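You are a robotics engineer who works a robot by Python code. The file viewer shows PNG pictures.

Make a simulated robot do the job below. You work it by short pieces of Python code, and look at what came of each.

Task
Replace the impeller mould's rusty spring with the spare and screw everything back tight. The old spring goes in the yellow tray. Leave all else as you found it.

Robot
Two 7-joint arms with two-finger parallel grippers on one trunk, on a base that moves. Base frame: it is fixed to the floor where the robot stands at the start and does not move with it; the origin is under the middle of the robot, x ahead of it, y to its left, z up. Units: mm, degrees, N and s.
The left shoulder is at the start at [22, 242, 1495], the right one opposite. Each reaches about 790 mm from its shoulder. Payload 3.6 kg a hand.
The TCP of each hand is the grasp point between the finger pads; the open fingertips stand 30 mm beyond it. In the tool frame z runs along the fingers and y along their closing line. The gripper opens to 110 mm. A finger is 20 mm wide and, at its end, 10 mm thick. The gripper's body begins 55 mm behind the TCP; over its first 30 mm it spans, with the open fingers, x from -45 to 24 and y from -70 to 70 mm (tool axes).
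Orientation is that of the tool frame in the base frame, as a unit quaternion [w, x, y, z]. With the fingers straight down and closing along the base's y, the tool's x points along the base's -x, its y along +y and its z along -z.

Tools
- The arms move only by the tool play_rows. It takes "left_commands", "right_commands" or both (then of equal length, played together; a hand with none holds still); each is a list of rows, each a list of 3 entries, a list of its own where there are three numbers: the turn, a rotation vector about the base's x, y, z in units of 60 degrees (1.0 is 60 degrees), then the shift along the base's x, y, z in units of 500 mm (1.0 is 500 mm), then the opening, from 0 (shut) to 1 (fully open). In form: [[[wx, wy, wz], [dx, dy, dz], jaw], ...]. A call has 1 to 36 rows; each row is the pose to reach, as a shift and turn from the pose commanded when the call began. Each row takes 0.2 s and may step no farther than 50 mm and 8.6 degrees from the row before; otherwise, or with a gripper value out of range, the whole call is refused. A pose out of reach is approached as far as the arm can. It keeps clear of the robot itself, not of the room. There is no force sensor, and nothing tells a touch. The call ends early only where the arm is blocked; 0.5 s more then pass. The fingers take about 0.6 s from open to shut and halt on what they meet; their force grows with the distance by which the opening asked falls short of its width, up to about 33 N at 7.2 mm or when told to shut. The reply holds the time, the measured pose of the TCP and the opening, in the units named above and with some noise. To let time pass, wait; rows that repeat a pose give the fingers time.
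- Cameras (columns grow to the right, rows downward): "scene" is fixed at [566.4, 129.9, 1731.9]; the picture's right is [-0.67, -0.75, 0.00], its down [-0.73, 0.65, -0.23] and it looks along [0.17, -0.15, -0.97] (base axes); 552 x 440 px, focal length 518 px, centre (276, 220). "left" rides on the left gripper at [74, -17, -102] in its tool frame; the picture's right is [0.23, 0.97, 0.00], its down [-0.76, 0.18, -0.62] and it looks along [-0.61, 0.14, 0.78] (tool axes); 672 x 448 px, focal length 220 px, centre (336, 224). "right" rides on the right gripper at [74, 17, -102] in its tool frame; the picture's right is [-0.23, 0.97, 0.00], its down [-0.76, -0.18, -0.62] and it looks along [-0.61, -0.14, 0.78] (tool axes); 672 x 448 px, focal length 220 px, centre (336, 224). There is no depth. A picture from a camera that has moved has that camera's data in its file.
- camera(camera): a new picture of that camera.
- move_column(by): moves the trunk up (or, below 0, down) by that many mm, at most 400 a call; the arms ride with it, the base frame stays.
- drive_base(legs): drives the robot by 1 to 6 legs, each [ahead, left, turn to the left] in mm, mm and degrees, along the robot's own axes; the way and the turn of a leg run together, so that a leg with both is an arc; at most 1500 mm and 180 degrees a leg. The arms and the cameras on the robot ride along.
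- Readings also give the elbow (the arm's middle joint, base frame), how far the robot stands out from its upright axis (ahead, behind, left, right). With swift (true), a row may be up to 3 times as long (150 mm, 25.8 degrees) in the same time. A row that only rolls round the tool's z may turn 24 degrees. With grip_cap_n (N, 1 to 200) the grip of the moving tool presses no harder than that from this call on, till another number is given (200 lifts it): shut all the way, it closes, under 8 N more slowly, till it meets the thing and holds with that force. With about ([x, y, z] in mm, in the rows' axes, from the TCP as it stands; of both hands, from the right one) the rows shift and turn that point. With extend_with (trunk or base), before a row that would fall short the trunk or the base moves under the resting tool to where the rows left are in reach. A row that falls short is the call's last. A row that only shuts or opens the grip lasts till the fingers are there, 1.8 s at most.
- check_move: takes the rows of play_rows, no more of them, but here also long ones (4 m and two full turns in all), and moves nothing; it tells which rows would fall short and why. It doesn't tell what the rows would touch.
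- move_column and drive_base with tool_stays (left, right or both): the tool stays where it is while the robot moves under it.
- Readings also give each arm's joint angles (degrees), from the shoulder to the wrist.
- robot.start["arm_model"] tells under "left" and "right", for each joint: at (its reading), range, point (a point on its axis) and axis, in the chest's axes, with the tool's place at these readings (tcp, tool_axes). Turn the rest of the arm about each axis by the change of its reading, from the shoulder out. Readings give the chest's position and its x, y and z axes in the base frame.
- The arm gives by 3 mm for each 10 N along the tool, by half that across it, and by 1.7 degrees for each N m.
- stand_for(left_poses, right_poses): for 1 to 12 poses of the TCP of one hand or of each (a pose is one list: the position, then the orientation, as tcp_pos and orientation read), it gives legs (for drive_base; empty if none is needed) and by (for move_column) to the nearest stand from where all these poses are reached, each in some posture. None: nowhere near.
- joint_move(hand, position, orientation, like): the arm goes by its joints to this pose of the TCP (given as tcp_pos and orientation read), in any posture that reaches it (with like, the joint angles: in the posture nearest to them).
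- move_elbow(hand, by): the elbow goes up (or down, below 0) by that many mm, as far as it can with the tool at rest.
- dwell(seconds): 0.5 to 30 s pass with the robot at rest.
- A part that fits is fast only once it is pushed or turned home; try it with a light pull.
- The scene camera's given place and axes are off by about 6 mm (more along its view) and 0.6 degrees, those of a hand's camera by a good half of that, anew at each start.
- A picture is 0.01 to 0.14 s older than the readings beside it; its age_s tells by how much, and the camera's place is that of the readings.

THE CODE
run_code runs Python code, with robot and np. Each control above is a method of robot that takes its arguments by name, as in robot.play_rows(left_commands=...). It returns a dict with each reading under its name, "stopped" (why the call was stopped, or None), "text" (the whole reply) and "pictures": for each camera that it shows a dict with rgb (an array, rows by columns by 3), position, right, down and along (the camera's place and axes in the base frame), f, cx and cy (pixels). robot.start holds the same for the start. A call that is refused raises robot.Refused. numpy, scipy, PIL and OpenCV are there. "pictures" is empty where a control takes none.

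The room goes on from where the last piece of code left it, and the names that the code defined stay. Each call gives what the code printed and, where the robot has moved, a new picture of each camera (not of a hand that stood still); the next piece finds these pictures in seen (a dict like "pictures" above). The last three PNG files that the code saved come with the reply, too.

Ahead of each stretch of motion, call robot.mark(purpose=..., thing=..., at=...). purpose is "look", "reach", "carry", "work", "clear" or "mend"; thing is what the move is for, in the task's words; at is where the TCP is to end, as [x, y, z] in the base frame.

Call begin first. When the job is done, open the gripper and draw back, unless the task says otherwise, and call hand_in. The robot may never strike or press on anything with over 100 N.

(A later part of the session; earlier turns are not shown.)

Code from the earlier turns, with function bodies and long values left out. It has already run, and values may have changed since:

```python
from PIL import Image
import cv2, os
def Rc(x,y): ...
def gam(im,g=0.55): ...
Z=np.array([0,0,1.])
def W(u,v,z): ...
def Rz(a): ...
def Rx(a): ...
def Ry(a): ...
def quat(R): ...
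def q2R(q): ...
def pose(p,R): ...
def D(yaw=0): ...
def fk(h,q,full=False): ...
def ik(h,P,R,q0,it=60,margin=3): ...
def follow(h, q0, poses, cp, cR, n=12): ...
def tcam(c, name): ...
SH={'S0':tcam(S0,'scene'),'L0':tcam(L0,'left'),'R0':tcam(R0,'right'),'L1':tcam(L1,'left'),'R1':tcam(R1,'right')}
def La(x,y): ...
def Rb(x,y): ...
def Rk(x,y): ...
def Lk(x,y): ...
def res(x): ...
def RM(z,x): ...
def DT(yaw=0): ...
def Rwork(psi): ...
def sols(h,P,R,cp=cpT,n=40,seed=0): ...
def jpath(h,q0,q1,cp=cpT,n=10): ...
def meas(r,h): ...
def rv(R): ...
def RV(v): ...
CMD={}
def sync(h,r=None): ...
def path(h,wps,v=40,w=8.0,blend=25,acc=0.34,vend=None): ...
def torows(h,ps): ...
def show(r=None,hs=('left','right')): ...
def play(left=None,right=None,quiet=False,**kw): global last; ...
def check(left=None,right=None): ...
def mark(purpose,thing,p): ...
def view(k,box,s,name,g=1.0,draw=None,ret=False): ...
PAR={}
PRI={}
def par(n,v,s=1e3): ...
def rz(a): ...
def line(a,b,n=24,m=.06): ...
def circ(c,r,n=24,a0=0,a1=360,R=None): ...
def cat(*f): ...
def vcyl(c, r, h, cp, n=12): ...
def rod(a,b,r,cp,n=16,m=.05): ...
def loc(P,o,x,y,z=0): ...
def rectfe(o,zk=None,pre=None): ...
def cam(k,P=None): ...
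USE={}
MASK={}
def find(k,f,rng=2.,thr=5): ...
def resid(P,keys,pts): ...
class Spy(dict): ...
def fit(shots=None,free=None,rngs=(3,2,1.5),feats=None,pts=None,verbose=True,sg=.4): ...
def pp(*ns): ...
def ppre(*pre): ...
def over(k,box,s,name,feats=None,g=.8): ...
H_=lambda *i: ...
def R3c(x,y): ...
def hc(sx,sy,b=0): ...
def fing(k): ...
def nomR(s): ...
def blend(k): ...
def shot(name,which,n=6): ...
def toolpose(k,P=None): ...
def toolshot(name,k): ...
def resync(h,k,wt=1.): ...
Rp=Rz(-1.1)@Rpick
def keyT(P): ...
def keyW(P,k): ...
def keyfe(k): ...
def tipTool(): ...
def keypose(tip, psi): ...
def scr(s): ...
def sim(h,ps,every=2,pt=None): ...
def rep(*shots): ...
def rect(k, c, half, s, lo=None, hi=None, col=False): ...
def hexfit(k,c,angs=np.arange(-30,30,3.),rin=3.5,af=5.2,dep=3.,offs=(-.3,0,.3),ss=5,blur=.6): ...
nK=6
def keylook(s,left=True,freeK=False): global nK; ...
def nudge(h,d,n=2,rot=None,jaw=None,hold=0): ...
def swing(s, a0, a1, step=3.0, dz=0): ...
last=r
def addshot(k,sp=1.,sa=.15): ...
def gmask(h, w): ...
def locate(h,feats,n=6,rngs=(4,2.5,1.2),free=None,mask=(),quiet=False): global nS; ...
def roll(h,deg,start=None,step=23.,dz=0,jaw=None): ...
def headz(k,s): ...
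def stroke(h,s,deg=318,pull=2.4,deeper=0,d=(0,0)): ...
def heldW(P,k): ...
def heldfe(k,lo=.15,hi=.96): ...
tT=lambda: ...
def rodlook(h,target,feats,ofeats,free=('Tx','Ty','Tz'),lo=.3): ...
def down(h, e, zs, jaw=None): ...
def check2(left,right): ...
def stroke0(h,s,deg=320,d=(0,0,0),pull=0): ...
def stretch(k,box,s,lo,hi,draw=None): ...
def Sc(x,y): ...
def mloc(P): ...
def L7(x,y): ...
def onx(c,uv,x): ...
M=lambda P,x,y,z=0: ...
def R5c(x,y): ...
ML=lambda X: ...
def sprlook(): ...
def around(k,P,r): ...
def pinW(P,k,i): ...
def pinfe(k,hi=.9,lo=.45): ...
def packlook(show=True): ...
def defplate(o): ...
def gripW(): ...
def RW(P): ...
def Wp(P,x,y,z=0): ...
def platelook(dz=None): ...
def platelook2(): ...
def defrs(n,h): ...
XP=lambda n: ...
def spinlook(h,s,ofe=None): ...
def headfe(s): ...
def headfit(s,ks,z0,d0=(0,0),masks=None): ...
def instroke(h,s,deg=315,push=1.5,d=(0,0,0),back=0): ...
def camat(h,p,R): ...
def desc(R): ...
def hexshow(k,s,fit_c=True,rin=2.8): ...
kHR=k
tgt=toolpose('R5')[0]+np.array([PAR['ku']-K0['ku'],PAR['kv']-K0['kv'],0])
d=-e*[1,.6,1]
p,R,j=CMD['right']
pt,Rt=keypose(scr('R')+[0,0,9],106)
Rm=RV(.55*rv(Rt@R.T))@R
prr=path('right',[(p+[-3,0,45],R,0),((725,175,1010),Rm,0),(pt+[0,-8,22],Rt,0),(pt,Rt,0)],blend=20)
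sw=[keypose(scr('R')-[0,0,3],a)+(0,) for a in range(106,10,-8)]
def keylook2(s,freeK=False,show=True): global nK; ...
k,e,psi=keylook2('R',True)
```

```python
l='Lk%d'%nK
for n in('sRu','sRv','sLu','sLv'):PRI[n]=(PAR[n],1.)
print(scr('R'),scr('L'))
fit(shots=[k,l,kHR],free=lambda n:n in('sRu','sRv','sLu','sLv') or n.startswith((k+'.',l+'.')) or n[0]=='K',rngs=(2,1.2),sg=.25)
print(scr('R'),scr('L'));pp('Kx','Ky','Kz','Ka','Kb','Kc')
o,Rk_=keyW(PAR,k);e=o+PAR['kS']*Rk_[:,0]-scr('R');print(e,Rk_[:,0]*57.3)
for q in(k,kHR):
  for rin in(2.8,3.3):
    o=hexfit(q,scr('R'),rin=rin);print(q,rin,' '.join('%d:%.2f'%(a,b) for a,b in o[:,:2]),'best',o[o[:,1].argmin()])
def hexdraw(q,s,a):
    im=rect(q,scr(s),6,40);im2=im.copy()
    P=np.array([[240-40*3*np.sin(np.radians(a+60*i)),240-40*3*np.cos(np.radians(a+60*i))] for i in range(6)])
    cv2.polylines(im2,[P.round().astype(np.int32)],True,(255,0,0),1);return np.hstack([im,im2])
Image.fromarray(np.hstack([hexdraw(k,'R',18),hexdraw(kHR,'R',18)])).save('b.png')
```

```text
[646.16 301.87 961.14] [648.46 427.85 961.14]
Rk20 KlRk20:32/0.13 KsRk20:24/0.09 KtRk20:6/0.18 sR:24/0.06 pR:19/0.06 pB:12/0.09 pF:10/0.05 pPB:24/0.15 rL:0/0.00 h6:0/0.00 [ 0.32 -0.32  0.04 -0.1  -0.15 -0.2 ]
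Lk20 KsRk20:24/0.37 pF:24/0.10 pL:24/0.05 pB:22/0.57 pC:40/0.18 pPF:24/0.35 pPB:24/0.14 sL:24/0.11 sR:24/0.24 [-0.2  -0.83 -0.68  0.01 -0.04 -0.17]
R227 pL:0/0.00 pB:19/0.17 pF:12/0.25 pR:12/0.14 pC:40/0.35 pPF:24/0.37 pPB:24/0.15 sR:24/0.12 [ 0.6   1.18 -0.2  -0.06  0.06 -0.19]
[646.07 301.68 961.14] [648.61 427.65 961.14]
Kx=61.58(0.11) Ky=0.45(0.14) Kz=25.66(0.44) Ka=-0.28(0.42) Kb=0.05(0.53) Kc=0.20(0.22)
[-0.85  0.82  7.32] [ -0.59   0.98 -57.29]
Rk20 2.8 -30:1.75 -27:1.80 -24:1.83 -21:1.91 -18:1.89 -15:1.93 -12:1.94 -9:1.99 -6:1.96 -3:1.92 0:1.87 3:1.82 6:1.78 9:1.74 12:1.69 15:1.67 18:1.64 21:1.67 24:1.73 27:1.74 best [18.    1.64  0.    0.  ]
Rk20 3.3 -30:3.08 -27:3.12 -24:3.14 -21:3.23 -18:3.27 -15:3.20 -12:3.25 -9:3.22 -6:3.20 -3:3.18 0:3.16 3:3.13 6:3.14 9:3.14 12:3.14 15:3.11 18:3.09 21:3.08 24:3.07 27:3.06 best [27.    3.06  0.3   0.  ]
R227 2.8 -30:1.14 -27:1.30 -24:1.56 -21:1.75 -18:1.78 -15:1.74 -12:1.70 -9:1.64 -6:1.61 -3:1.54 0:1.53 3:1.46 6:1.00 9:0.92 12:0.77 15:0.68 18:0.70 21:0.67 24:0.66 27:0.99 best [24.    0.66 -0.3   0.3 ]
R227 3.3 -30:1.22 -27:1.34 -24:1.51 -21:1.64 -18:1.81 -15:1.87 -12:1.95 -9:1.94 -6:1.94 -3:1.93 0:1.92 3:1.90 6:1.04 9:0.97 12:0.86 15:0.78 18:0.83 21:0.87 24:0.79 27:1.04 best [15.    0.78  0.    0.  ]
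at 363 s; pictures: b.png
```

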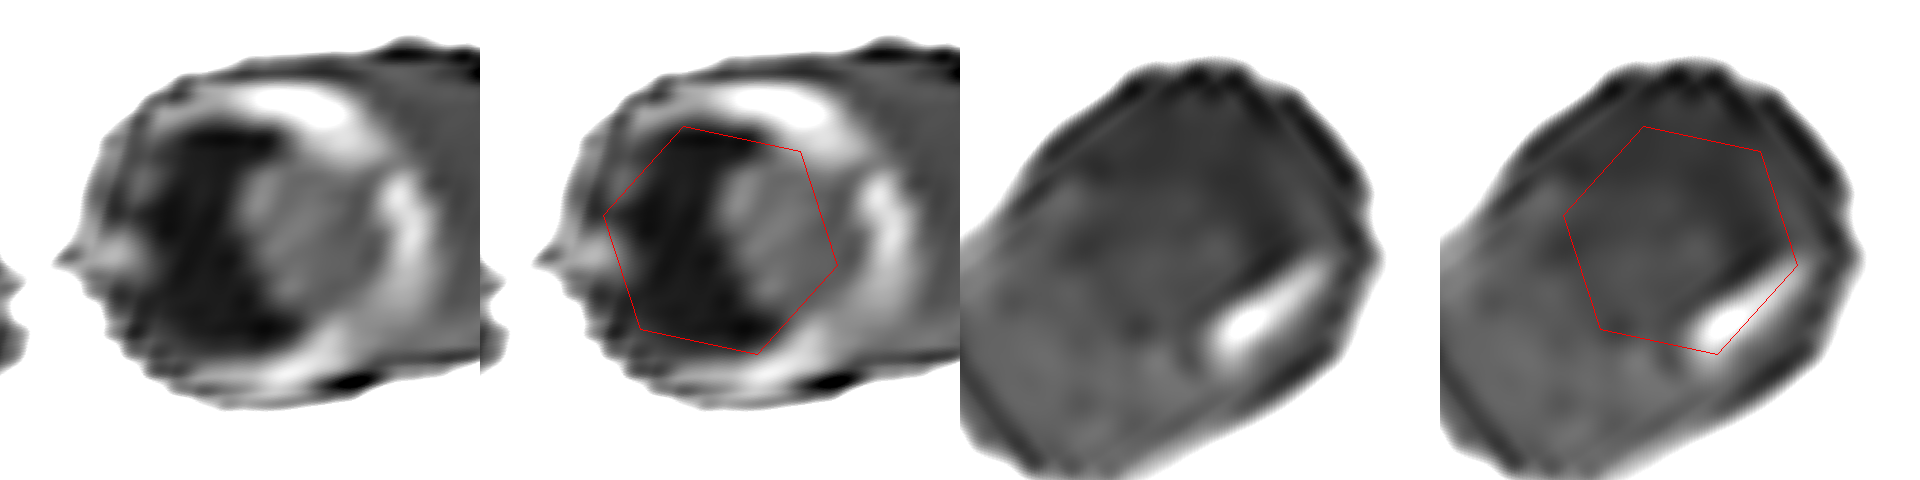

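```python
def keyto(s,dz,psi,k,n=3,off=(0,0),fr=None):
    pd,Rd=keypose(scr(s)+[off[0],off[1],dz],psi);pa,Ra=toolpose(k);pc,Rc,_=CMD['right']
    d=pd-pa;r=rv(Rd@Ra.T)
    return [(pc+d*a,RV(r*a)@Rc,0) for a in(fr or (np.arange(n)+1)/n)]
mark('work','right screw',keypose(scr('R')-[0,0,3],109)[0])
play(right=keyto('R',1.6,109,k,fr=(.4,.8,1)))
k,e,psi=keylook2('R')
```

```text
t 363.9 rows 3
right at [ 711.36  300.22 1008.3 ] err [-0.72 -0.57 -2.28] rot [-0.15  0.63  0.21] w 4.2 q [ 56  21 -79  62 146 -72  16] el [ 551.  -19. 1206.]
Rk21 KlRk21:31/0.15 KsRk21:24/0.11 sR:20/0.09 pR:18/0.11 pB:10/0.09 pF:11/0.07 pPB:13/0.16 rL:0/0.00 h6:0/0.00 [ 0.66  0.2  -0.69  0.   -0.15 -0.16]
Lk21 KsRk21:24/0.41 pF:24/0.09 pL:24/0.07 pB:22/0.40 pC:40/0.14 pPF:24/0.20 pPB:24/0.11 sL:24/0.12 sR:21/0.19 [-0.07 -0.99  0.03  0.12 -0.03 -0.19]
Rk21 tip-screw [ 0.17 -1.01  2.12] axis [ -0.26  -0.19 -57.3 ] psi 109.2 pose err [-0.16 -0.78 -1.83] [-0.17  0.45  0.  ] w 4.2
at 364 s; pictures: scene, right, a.png
```

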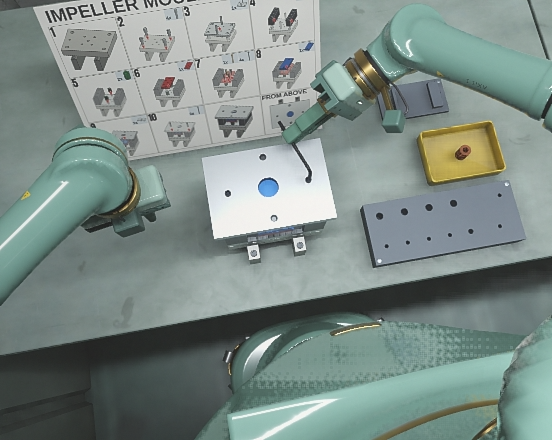

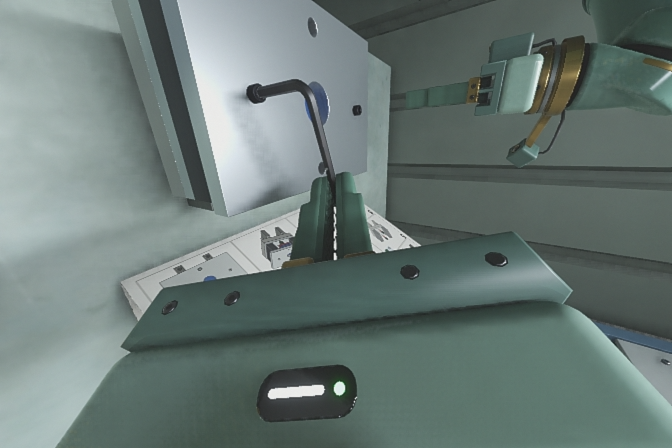

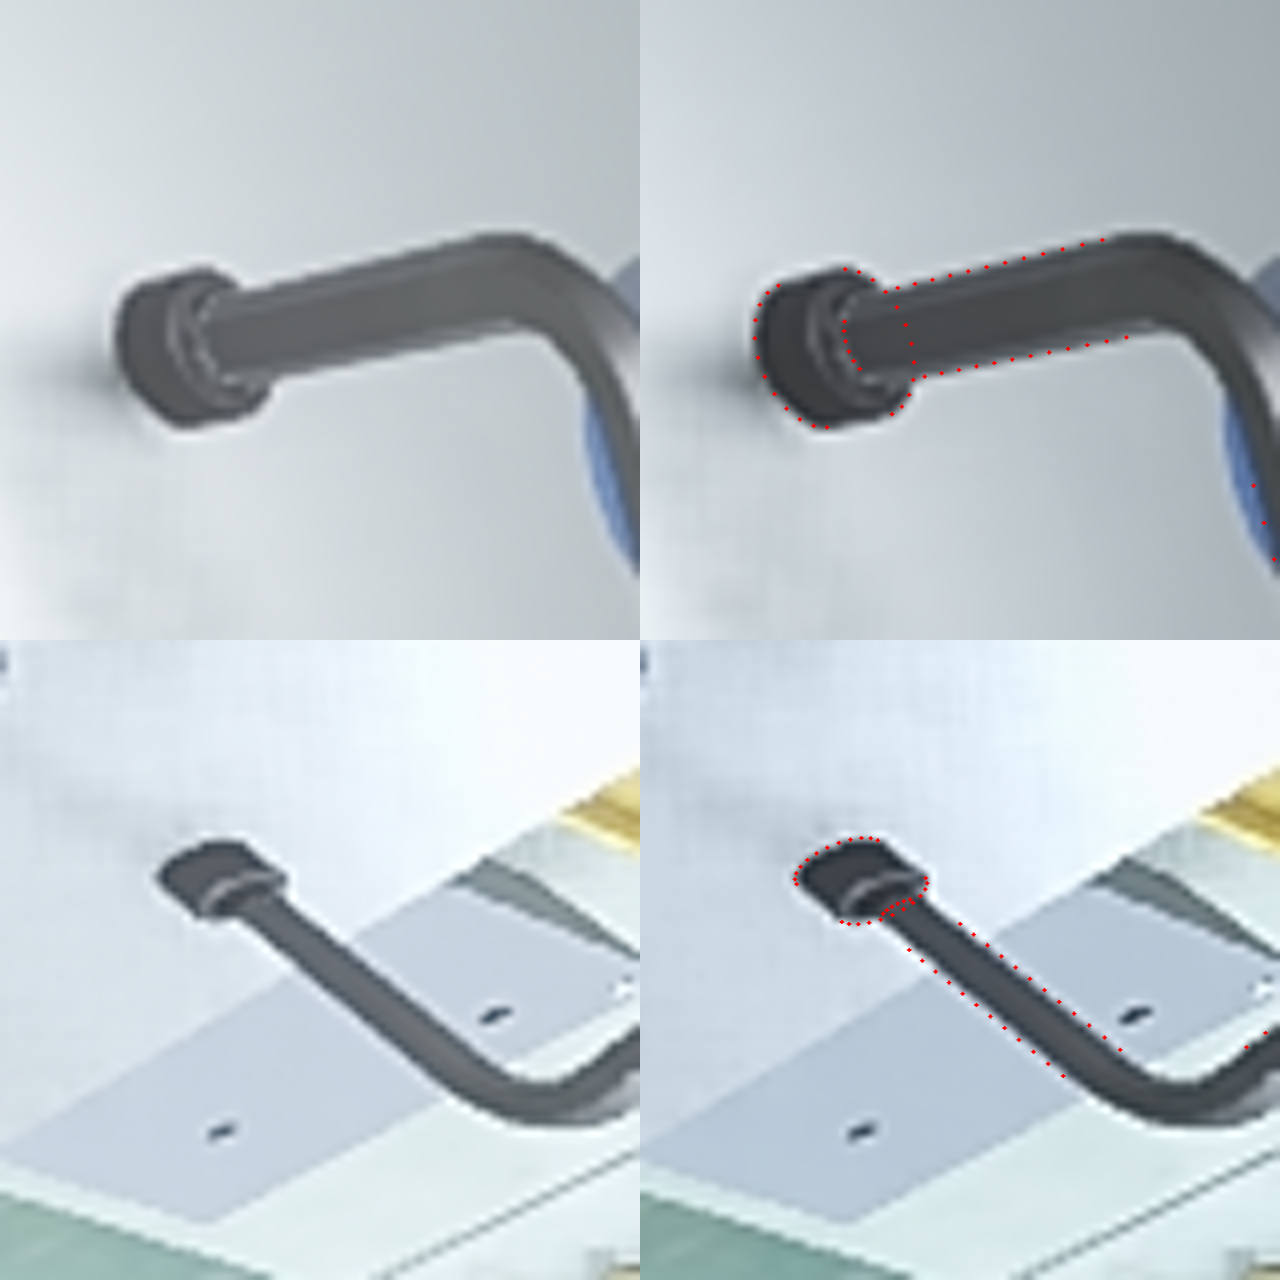

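```python
play(right=down('right',[.1,-.8,e[2]],(1.4,.3,-1.2,-2.6,-3.4)))
k,e,psi=keylook2('R')
```

```text
t 365.2 rows 5
right at [ 711.09  301.82 1005.2 ] err [-0.89  0.23  0.14] rot [-0.11  0.54  0.15] w 4.2 q [ 56  21 -79  62 146 -72  15] el [ 550.  -18. 1204.]
Rk22 KlRk22:30/0.29 KsRk22:22/0.13 sR:20/0.09 pR:18/0.13 pB:11/0.09 pF:10/0.06 pPB:12/0.23 rL:0/0.00 h6:0/0.00 [ 0.69 -0.06 -1.41 -0.1  -0.13 -0.22]
Lk22 KsRk22:24/0.43 pF:24/0.06 pL:24/0.07 pB:22/0.41 pC:40/0.19 pPF:24/0.20 pPB:24/0.10 sL:24/0.16 sR:22/0.24 [-0.13 -0.74 -0.1   0.1  -0.04 -0.15]
Rk22 tip-screw [ 0.07 -0.01 -2.8 ] axis [ -0.15  -0.21 -57.3 ] psi 109.1 pose err [-0.25 -0.75 -1.1 ] [-0.19  0.34 -0.15] w 4.2
at 365 s; pictures: scene, right, a.png
```

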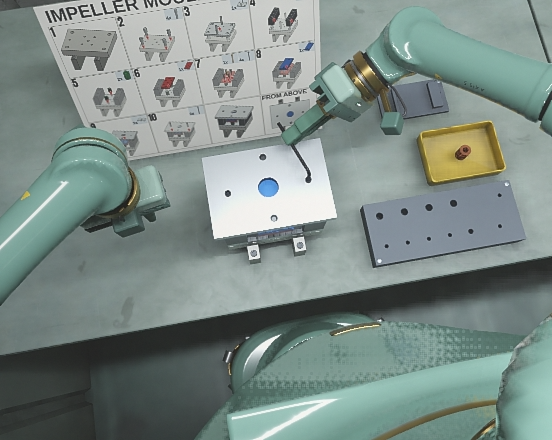

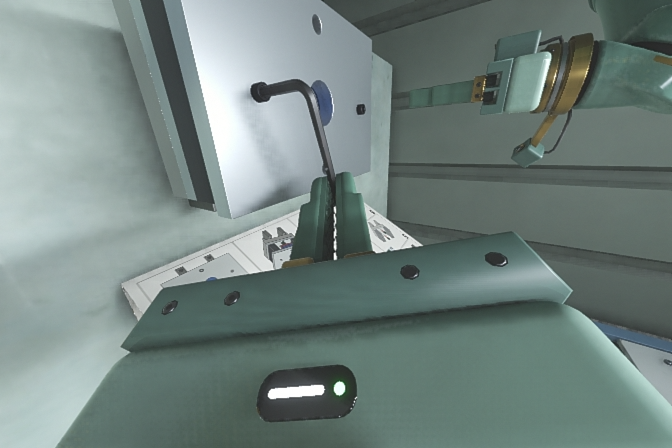

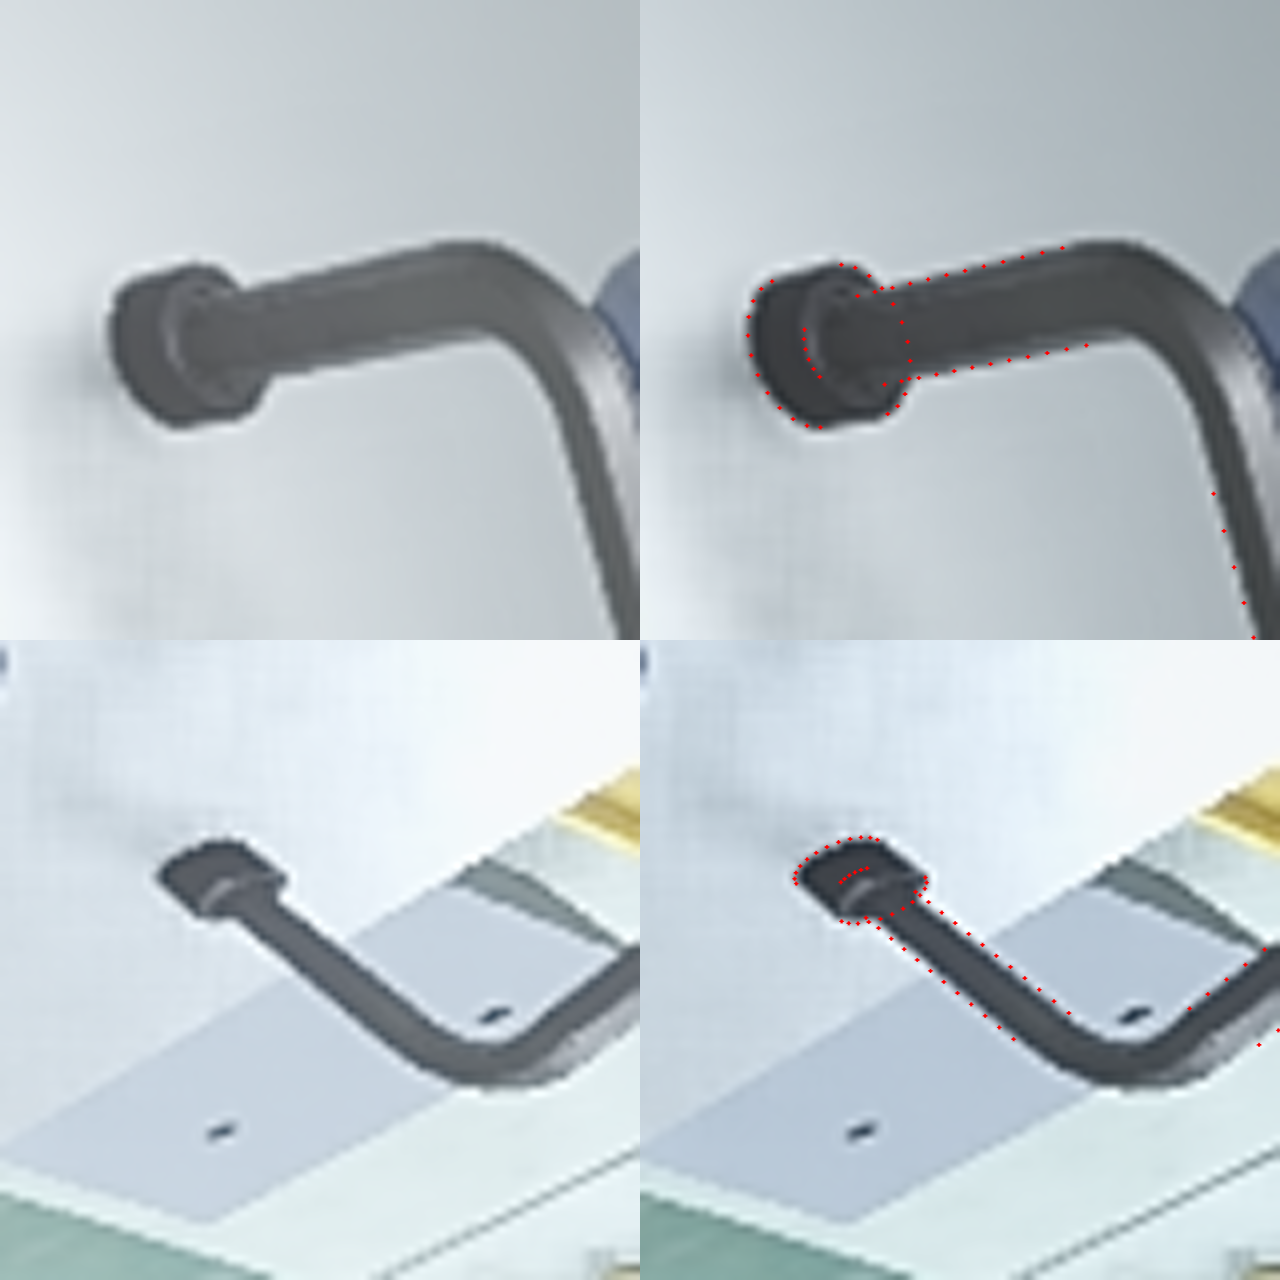

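```python
KN_=('Kx','Ky','Kz','Ka','Kb','Kc');KG={n:PAR[n] for n in KN_}
def keystate(s,psic):
    global nK
    nK+=1;k='Rk%d'%nK;l='Lk%d'%nK
    shot(k,'right',10);kf=keyfe(k)
    MASK[k]=[[(290,210),(312,172),(352,168),(375,200),(385,245),(672,230),(672,448),(0,448),(120,345),(160,285),(270,260)]]
    shot(l,'left',8);MASK[l]=gmask('left',18);ks=[k,l]
    USE[k]=['s'+s,'pR','pB','pF','pPB','pC','pPF']+([] if s=='R' else ['pL']);USE[l]=['pF','pL','pB','pC','pPF','pPB','sL','sR']
    fit(shots=ks,free=lambda n:'.' in n,rngs=(4,3,2,1.2),verbose=False,sg=.25)
    USE[k]+=kf[:2];USE[l]+=kf[:2]
    for n in KN_:PRI[n]=(KG[n],1. if n[1] in 'xyz' else 3.)
    fit(shots=ks,free=lambda n:n in KN_,rngs=(4,3,2,1.2),verbose=False,sg=.25);rep(*ks)
    o,Rk_=keyW(PAR,k);e=o+PAR['kS']*Rk_[:,0]-scr(s);psi=np.degrees(np.arctan2(Rk_[1,1],Rk_[0,1]))+90
    p,R=toolpose(k);er=p-CMD['right'][0];t=Rz(psic)@[1,0,0]
    print(k,'tip',e,'axis',Rk_[:,0]*57.3,'psi key %.1f cmd %.1f'%(psi,psic),'| hand err tangential %.2f'%(er@t),er,'rot',rv(R@CMD['right'][1].T),'w',last['right_width'])
    print('  slip in grip',np.array([PAR[n]-KG[n] for n in KN_]))
    c0=scr(s)+[0,0,12]
    Image.fromarray(np.hstack([over(k,(220,40,380,200),5,None,kf[:2]+['s'+s]),over(l,around(l,c0,50),8,None,kf[:2]+['s'+s])])).save('a.png')
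    return k,e,psi
k,e,psi=keystate('R',109)
def swing2(s,a0,a1,step=3.,dz=0):
    pc,Rc,j=CMD['right'];n=max(1,int(np.ceil(abs(a1-a0)/step)));out=[];c=scr(s)
    off=KOFF;r0=pc+off-c
    for i in range(1,n+1):
        a=(a1-a0)*i/n;out.append((c+Rz(a)@r0-off+[0,0,dz*i/n],Rz(a)@Rc,0))
    return out
KOFF=toolpose(k)[0]-CMD['right'][0]
play(right=swing2('R',109,97,3,-.6));psic=97
k,e,psi=keystate('R',psic)
```

```text
Rk23 sR:20/0.12 pR:18/0.10 pB:11/0.11 pF:10/0.13 pPB:11/0.21 pC:29/0.13 pPF:24/0.16 KlRk23:30/0.16 KsRk23:22/0.12 [ 0.67 -0.24 -1.47 -0.02 -0.08 -0.29]
Lk23 pF:24/0.06 pL:24/0.07 pB:22/0.42 pC:40/0.19 pPF:24/0.21 pPB:24/0.09 sL:24/0.15 sR:22/0.23 KlRk23:30/0.37 KsRk23:24/0.46 [-0.11 -0.75 -0.11  0.1  -0.05 -0.16]
Rk23 tip [ 0.04  0.06 -2.86] axis [  0.02  -0.61 -57.3 ] psi key 108.7 cmd 109.0 | hand err tangential -0.78 [-0.21 -0.89 -1.07] rot [-0.12  0.38 -0.22] w 4.2
  slip in grip [ 0.04  0.07  0.41  0.52 -0.25  0.08]
t 366.3 rows 4
right at [ 710.81  288.87 1004.9 ] err [0.47 0.91 0.44] rot [0.45 0.02 0.26] w 4.2 q [ 52  28 -78  74 138 -55  19] el [ 530.  -59. 1195.]
Rk24 sR:20/0.13 pR:19/0.06 pB:18/0.08 pF:0/0.00 pPB:18/0.38 pC:36/0.16 pPF:7/0.05 KlRk24:31/0.10 KsRk24:21/0.08 [ 0.27 -0.18 -1.16  0.05 -0.02 -0.04]
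Lk24 pF:24/0.08 pL:24/0.07 pB:21/0.42 pC:40/0.23 pPF:24/0.24 pPB:24/0.17 sL:24/0.15 sR:22/0.16 KlRk24:24/0.09 KsRk24:23/0.27 [ 0.04 -0.94 -0.01  0.1  -0.03 -0.2 ]
Rk24 tip [ 0.12 -0.47 -2.79] axis [  0.22  -0.89 -57.29] psi key 98.5 cmd 97.0 | hand err tangential 0.59 [-0.44  0.54 -0.33] rot [0.52 0.03 0.21] w 4.2
  slip in grip [ 0.09 -0.47 -0.94  1.35  0.99 -0.44]
at 366 s; pictures: scene, right, a.png
```

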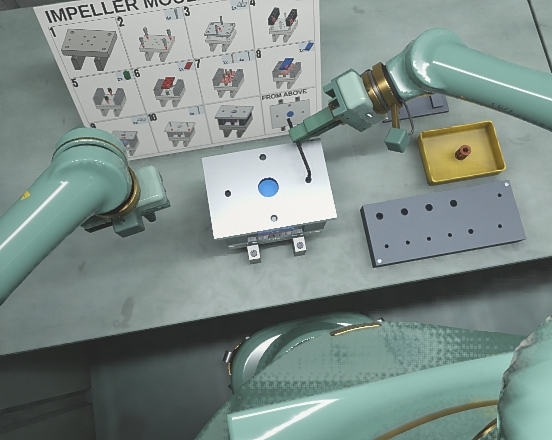

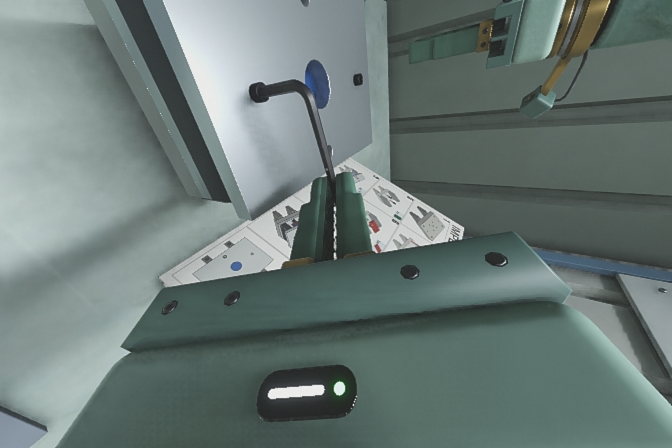

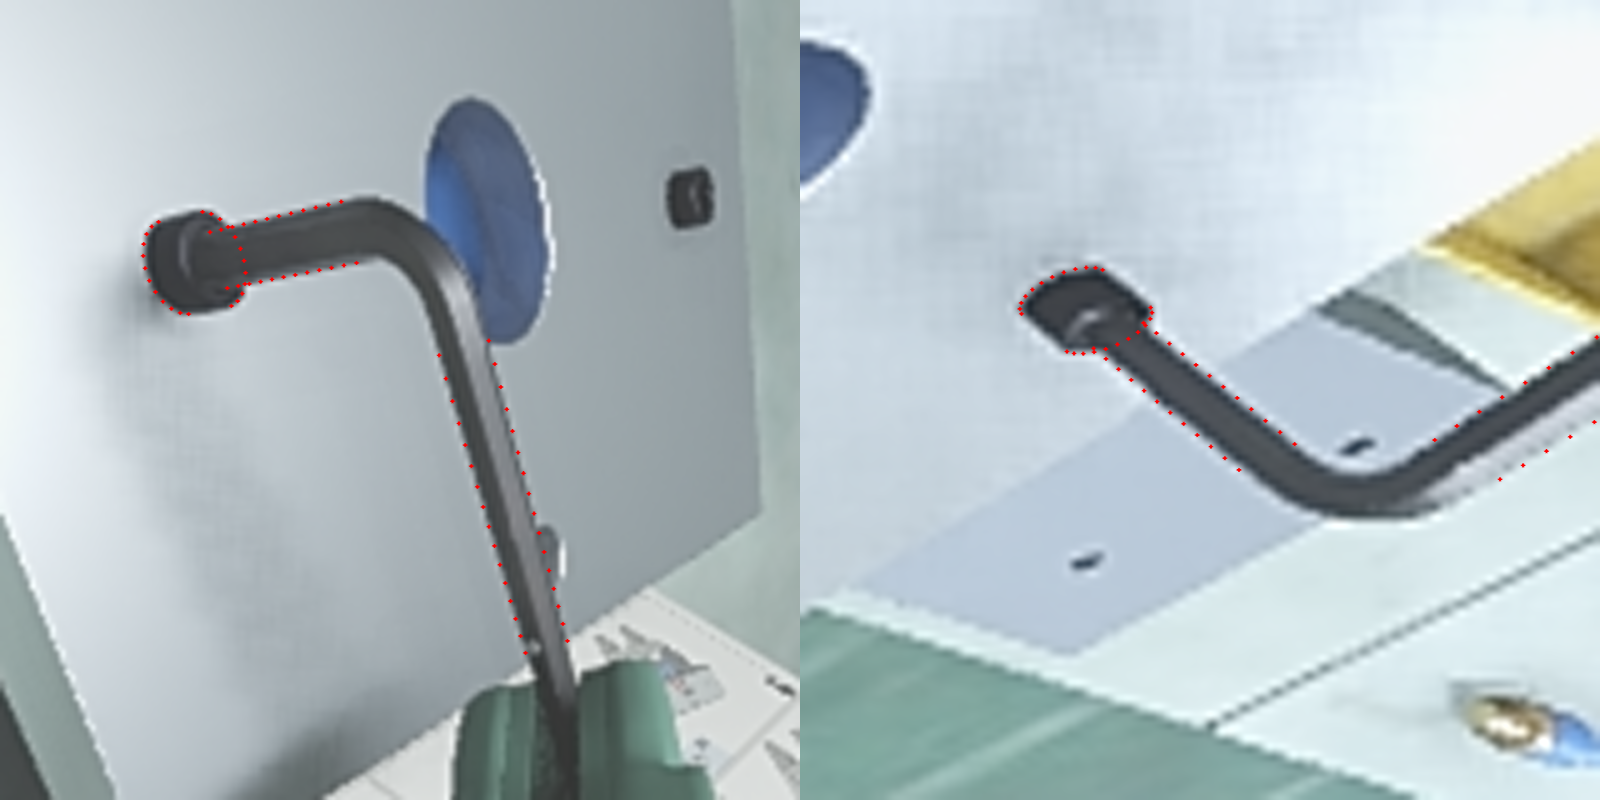

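```python
play(right=swing2('R',97,88,3,0));psic=88
k,e,psi=keystate('R',psic)
```

```text
t 367.4 rows 3
right at [ 707.57  280.19 1003.  ] err [ 0.3   2.08 -1.46] rot [0.44 0.01 0.14] w 4.2 q [ 50  33 -80  83 130 -42  23] el [ 516.  -86. 1197.]
Rk25 sR:20/0.18 pR:20/0.06 pB:17/0.09 pF:0/0.00 pPB:24/0.17 pC:39/0.13 pPF:0/0.00 KlRk25:31/0.09 KsRk25:22/0.16 [ 0.45 -0.61 -0.84  0.01 -0.07 -0.08]
Lk25 pF:24/0.08 pL:24/0.06 pB:22/0.29 pC:40/0.21 pPF:24/0.21 pPB:24/0.10 sL:24/0.26 sR:22/0.15 KlRk25:18/0.08 KsRk25:24/0.11 [-0.11 -0.9  -0.03  0.13 -0.01 -0.19]
Rk25 tip [-0.04 -0.69 -2.63] axis [ -0.76  -0.43 -57.29] psi key 90.5 cmd 88.0 | hand err tangential 1.14 [ 0.12  1.13 -0.95] rot [ 0.45 -0.05  0.06] w 4.2
  slip in grip [ 0.04 -0.38 -2.4   0.8   2.45 -0.3 ]
at 367 s; pictures: scene, right, a.png
```

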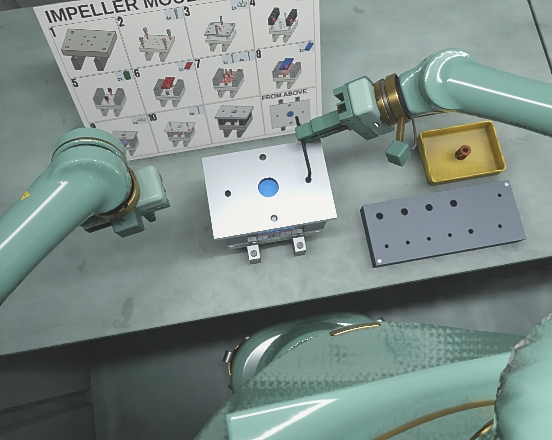

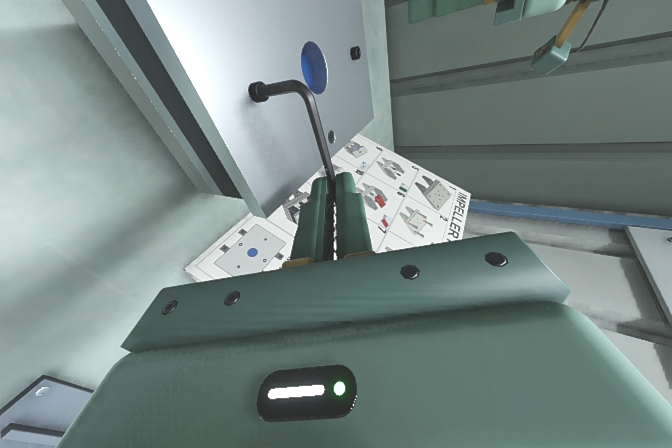

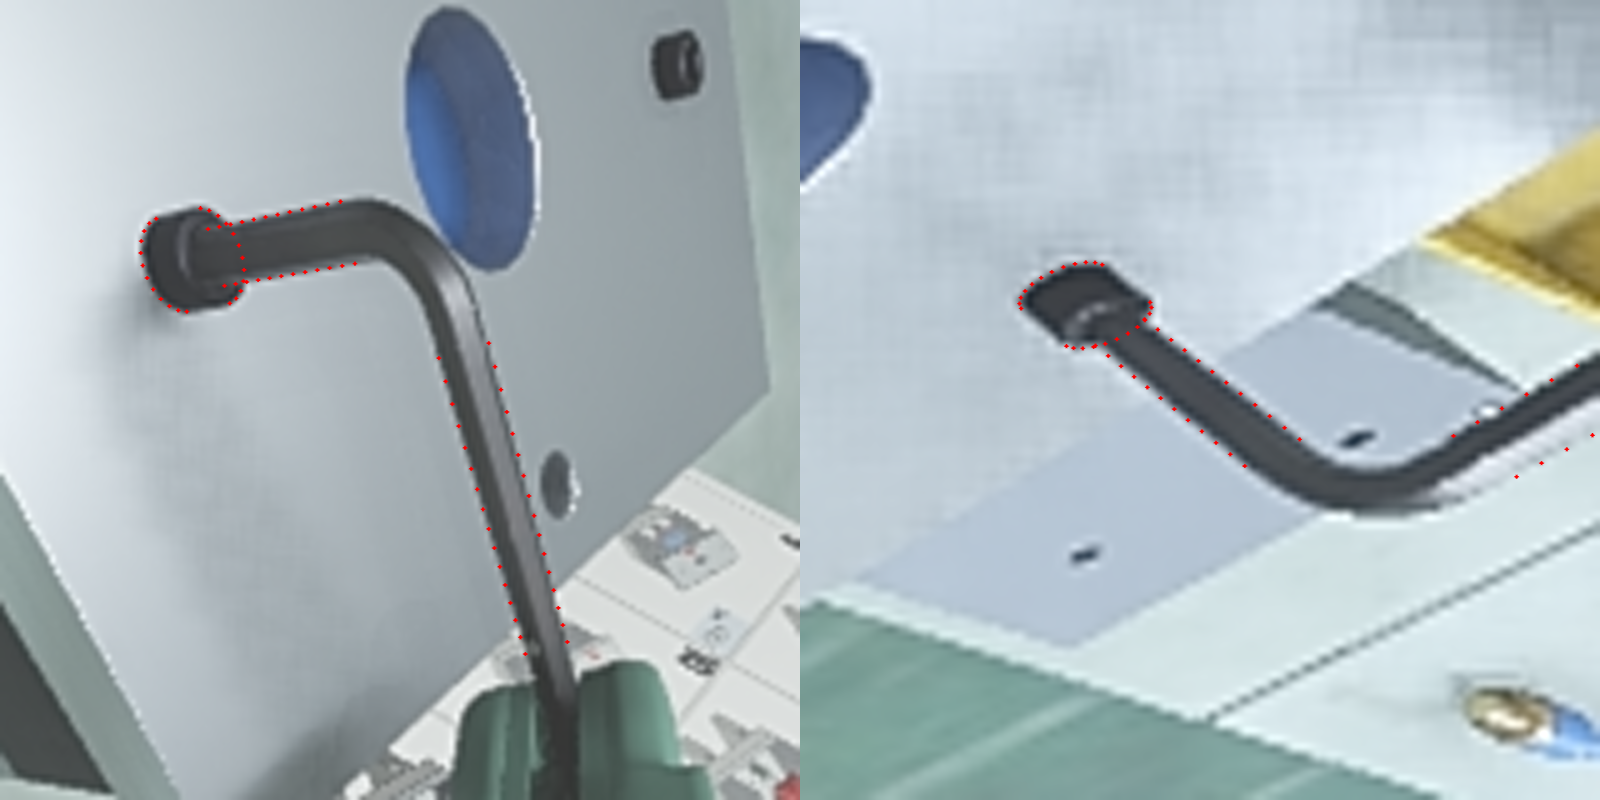

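```python
play(right=swing2('R',88,82,3,0));psic=82
k,e,psi=keystate('R',psic)
```

```text
t 368.0 rows 2
right at [ 705.04  273.6  1004.4 ] err [ 0.67  1.73 -0.06] rot [ 0.57 -0.3   0.43] w 4.2 q [ 50  36 -82  88 124 -32  28] el [ 508.  -97. 1199.]
Rk26 sR:20/0.17 pR:20/0.08 pB:19/0.07 pF:0/0.00 pPB:24/0.27 pC:40/0.13 pPF:0/0.00 KlRk26:31/0.09 KsRk26:22/0.17 [ 0.37 -0.17 -1.09 -0.02 -0.05 -0.15]
Lk26 pF:24/0.11 pL:24/0.08 pB:21/0.31 pC:40/0.25 pPF:24/0.24 pPB:24/0.12 sL:24/0.15 sR:21/0.15 KlRk26:19/0.10 KsRk26:23/0.11 [ 0.28 -0.9   0.14  0.15 -0.03 -0.18]
Rk26 tip [ 0.01 -0.01 -2.71] axis [ -0.95   0.85 -57.29] psi key 85.3 cmd 82.0 | hand err tangential 1.81 [ 0.53  1.76 -1.29] rot [ 0.55 -0.29  0.22] w 4.2
  slip in grip [-0.08 -0.3  -3.05 -0.25  3.15 -0.18]
at 368 s; pictures: scene, right, a.png
```

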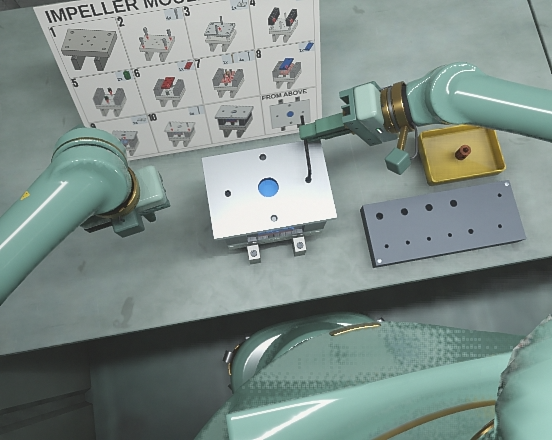

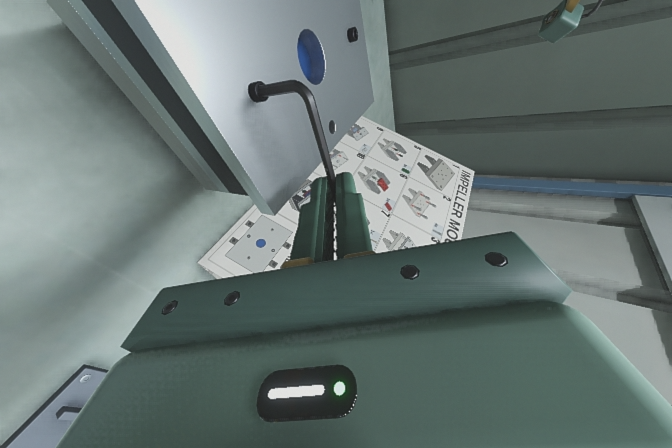

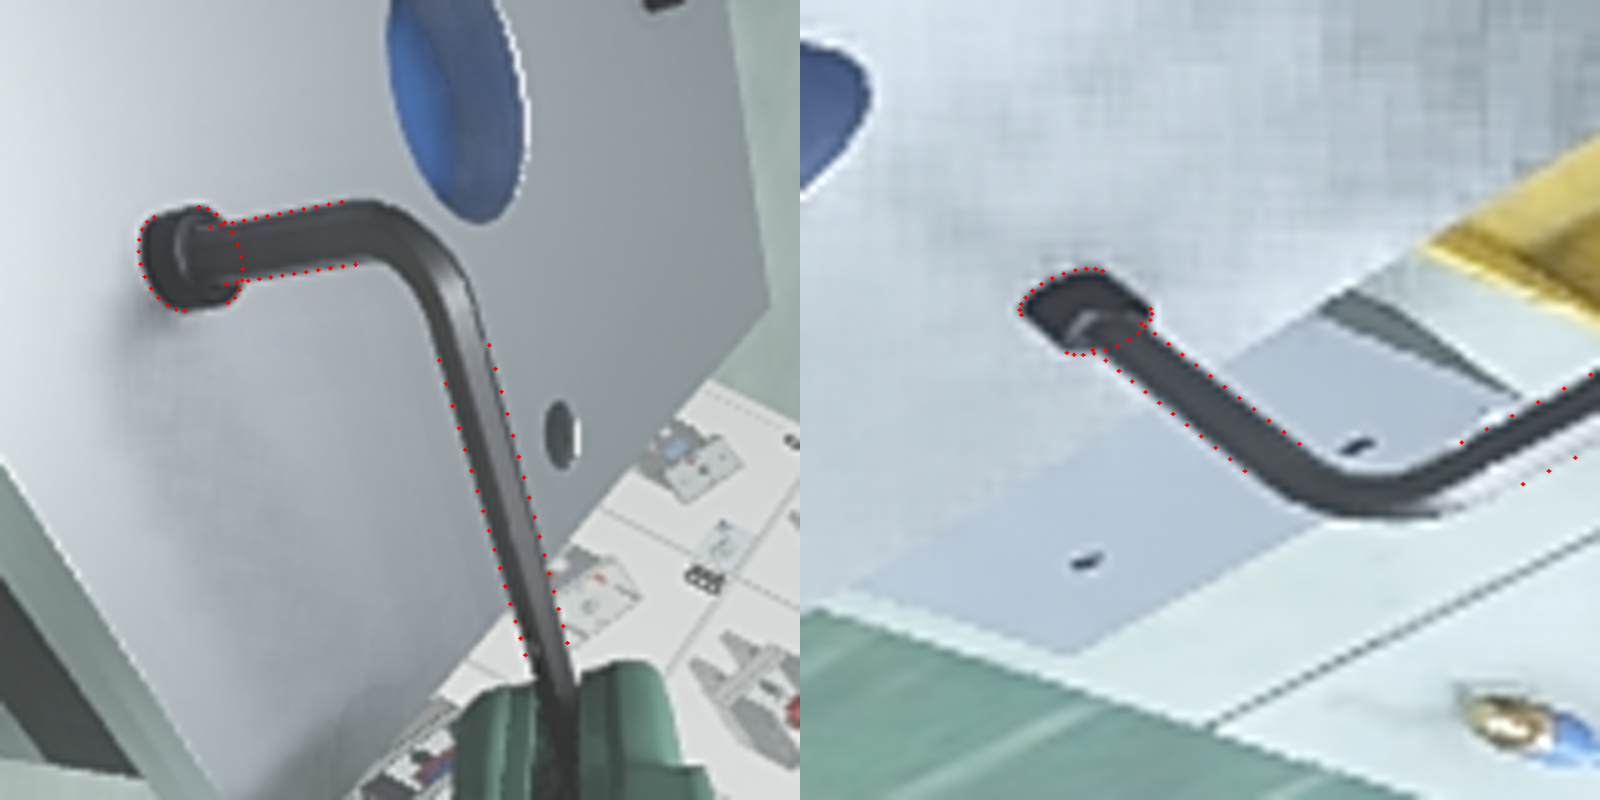

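```python
play(right=swing2('R',82,76,3,0));psic=76
k,e,psi=keystate('R',psic)
```

```text
t 368.9 rows 2
right at [ 702.94  268.79 1003.2 ] err [ 2.1   2.83 -1.26] rot [ 0.65 -0.36  0.32] w 4.2 q [ 52  39 -86  93 115 -22  35] el [ 506. -108. 1209.]
Rk27 sR:20/0.11 pR:20/0.05 pB:20/0.09 pF:0/0.00 pPB:24/0.21 pC:40/0.13 pPF:0/0.00 KlRk27:31/0.15 KsRk27:23/0.11 [ 0.4  -0.35 -0.78 -0.05  0.03 -0.18]
Lk27 pF:24/0.09 pL:24/0.09 pB:22/0.30 pC:40/0.23 pPF:24/0.25 pPB:24/0.14 sL:24/0.13 sR:21/0.10 KlRk27:20/0.11 KsRk27:24/0.07 [ 0.63 -0.42  0.88  0.13  0.05 -0.18]
Rk27 tip [ 0.12  0.55 -2.81] axis [ -0.8    1.83 -57.27] psi key 79.7 cmd 76.0 | hand err tangential 2.50 [ 1.    2.33 -1.51] rot [ 0.5  -0.34  0.18] w 4.2
  slip in grip [-0.1  -0.54 -3.68 -1.15  3.58 -0.28]
at 369 s; pictures: scene, right, a.png
```

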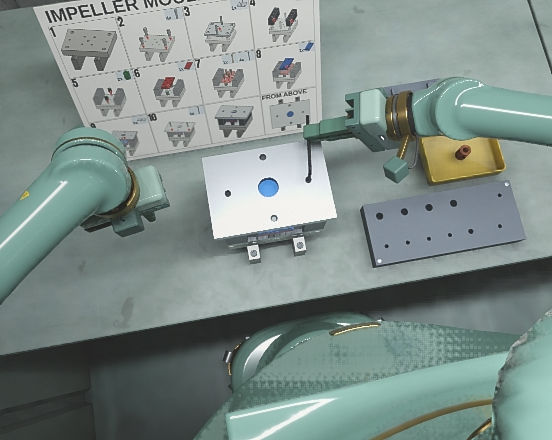

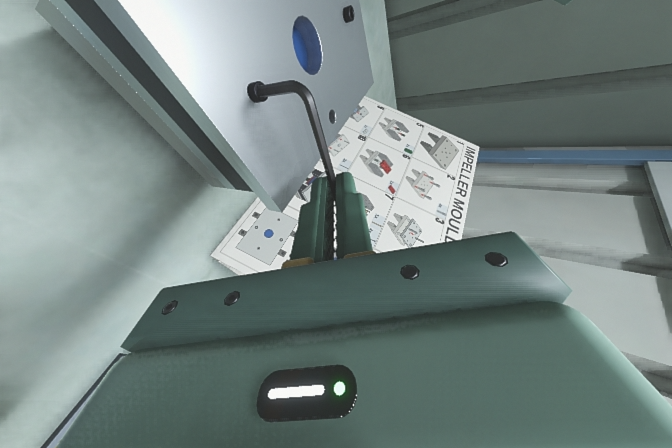

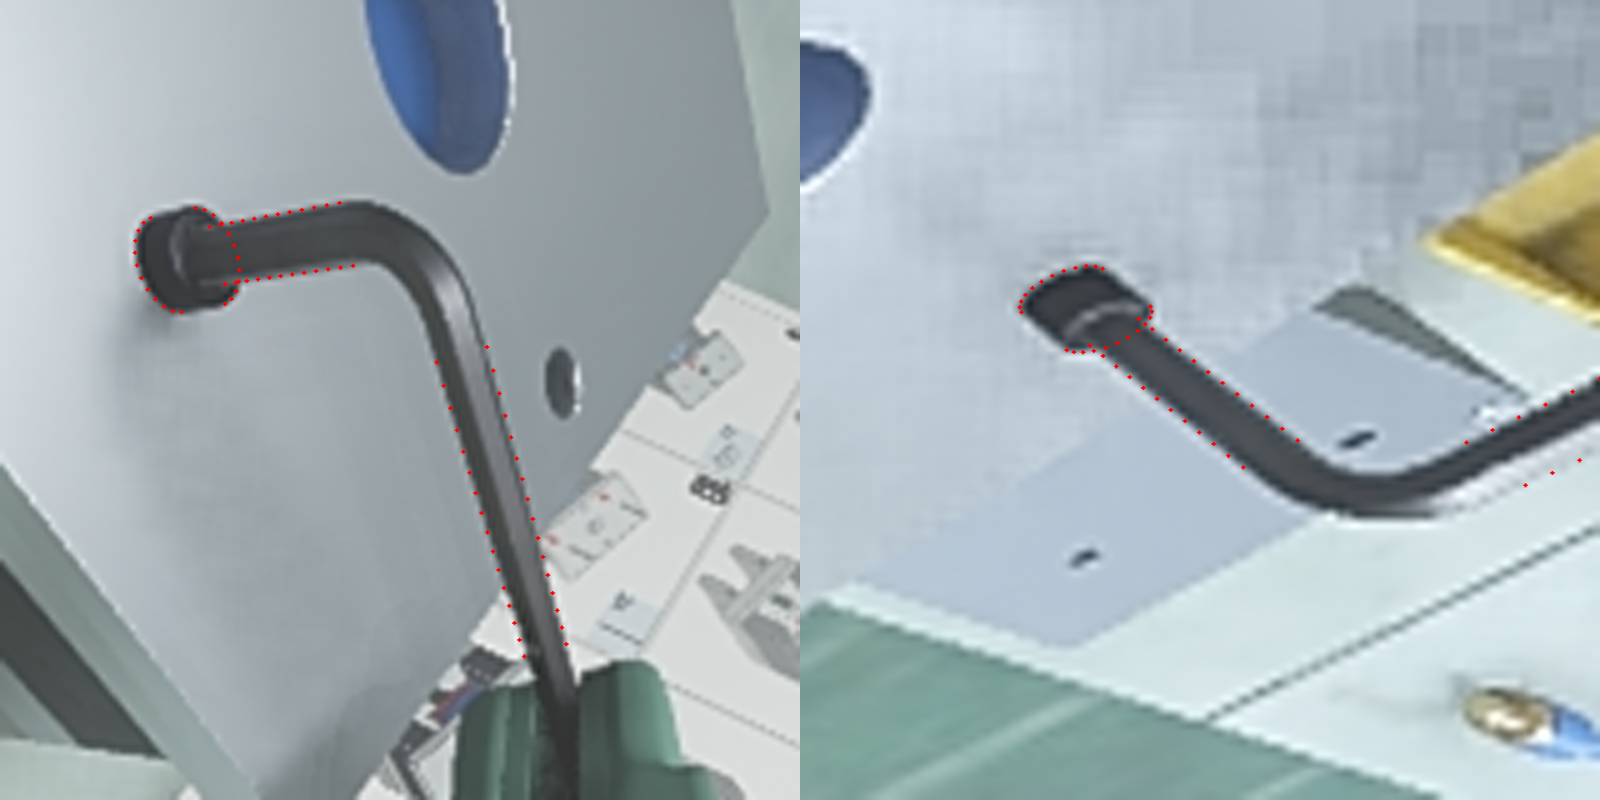

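```python
for n in ['R%d'%i for i in range(6,20)]+['Rk%d'%i for i in range(20,28)]:
    if n not in SH:continue
    p,R=toolpose(n);pc,Rc,_=SH[n]['cmd'];ps_=np.degrees(np.arctan2(Rc[1,2],Rc[0,2]));t=Rz(ps_)@[1,0,0];r=Rz(ps_)@[0,-1,0]
    m=SH[n]['tcp']
    print(n,'psi %.1f'%ps_,'z %.1f'%pc[2],'tang %.2f rad %.2f dz %.2f'%((p-pc)@t,(p-pc)@r,(p-pc)[2]),'rot(t,r,z)',np.array([rv(R@Rc.T)@a for a in(t,r,Z)]))
Image.fromarray(np.vstack([np.hstack([view(n,(230,60,370,200),2,None,.7) for n in row]) for row in(['R%d'%i for i in range(8,14)],['R%d'%i for i in range(14,20)],['Rk%d'%i for i in range(22,28)])])).save('b.png')
```

```text
R6 psi 55.0 z 1021.7 tang 0.37 rad 0.83 dz 0.09 rot(t,r,z) [-0.11 -0.46 -0.06]
R7 psi 29.0 z 1008.6 tang -0.78 rad -0.21 dz -0.49 rot(t,r,z) [0.4  0.19 0.  ]
R8 psi 29.0 z 1005.7 tang 0.77 rad -1.11 dz 1.34 rot(t,r,z) [ 0.06 -0.11 -0.05]
R9 psi 29.0 z 1005.7 tang 0.64 rad -0.76 dz -0.35 rot(t,r,z) [ 0.16 -0.11 -0.05]
R10 psi 29.0 z 1002.8 tang 0.77 rad -0.62 dz 0.47 rot(t,r,z) [ 0.09 -0.14 -0.04]
R11 psi 44.0 z 1002.8 tang 0.21 rad -0.53 dz 0.05 rot(t,r,z) [ 0.3   0.11 -0.23]
R12 psi 64.0 z 1002.8 tang 1.35 rad -0.20 dz 0.42 rot(t,r,z) [ 0.2   0.03 -0.06]
R13 psi 107.0 z 1019.0 tang 0.15 rad 0.97 dz 0.12 rot(t,r,z) [-0.1  -0.21 -0.25]
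R14 psi 29.0 z 1016.6 tang -1.41 rad -0.87 dz 0.90 rot(t,r,z) [-0.19  0.37 -0.09]
R15 psi 30.0 z 1007.7 tang 0.81 rad -0.97 dz -0.45 rot(t,r,z) [ 0.13 -0.13  0.16]
R16 psi 30.0 z 1003.6 tang 0.51 rad -0.63 dz 0.42 rot(t,r,z) [ 0.35 -0.1   0.23]
R17 psi 41.0 z 1003.1 tang 0.34 rad -0.86 dz 0.61 rot(t,r,z) [ 0.17 -0.51  0.06]
R18 psi 51.0 z 1003.1 tang 1.27 rad -0.38 dz -0.14 rot(t,r,z) [ 0.27 -0.03  0.29]
R19 psi 100.0 z 1023.3 tang 0.99 rad 1.03 dz -0.88 rot(t,r,z) [ 0.26 -0.14  0.42]
Rk20 psi 106.0 z 1015.5 tang -0.02 rad -0.57 dz -2.04 rot(t,r,z) [ 0.17  0.08 -0.21]
Rk21 psi 109.1 z 1010.6 tang -0.68 rad -0.41 dz -1.83 rot(t,r,z) [ 0.48 -0.02  0.  ]
Rk22 psi 109.1 z 1005.1 tang -0.63 rad -0.49 dz -1.10 rot(t,r,z) [ 0.38 -0.07 -0.15]
Rk23 psi 109.1 z 1005.1 tang -0.78 rad -0.49 dz -1.07 rot(t,r,z) [ 0.4   0.01 -0.22]
Rk24 psi 97.1 z 1004.5 tang 0.59 rad -0.37 dz -0.33 rot(t,r,z) [-0.04  0.52  0.21]
Rk25 psi 88.1 z 1004.5 tang 1.14 rad 0.08 dz -0.95 rot(t,r,z) [-0.04  0.45  0.06]
Rk26 psi 82.1 z 1004.5 tang 1.81 rad 0.28 dz -1.29 rot(t,r,z) [-0.21  0.58  0.22]
Rk27 psi 76.1 z 1004.5 tang 2.50 rad 0.41 dz -1.51 rot(t,r,z) [-0.21  0.57  0.18]
at 369 s; pictures: b.png
```

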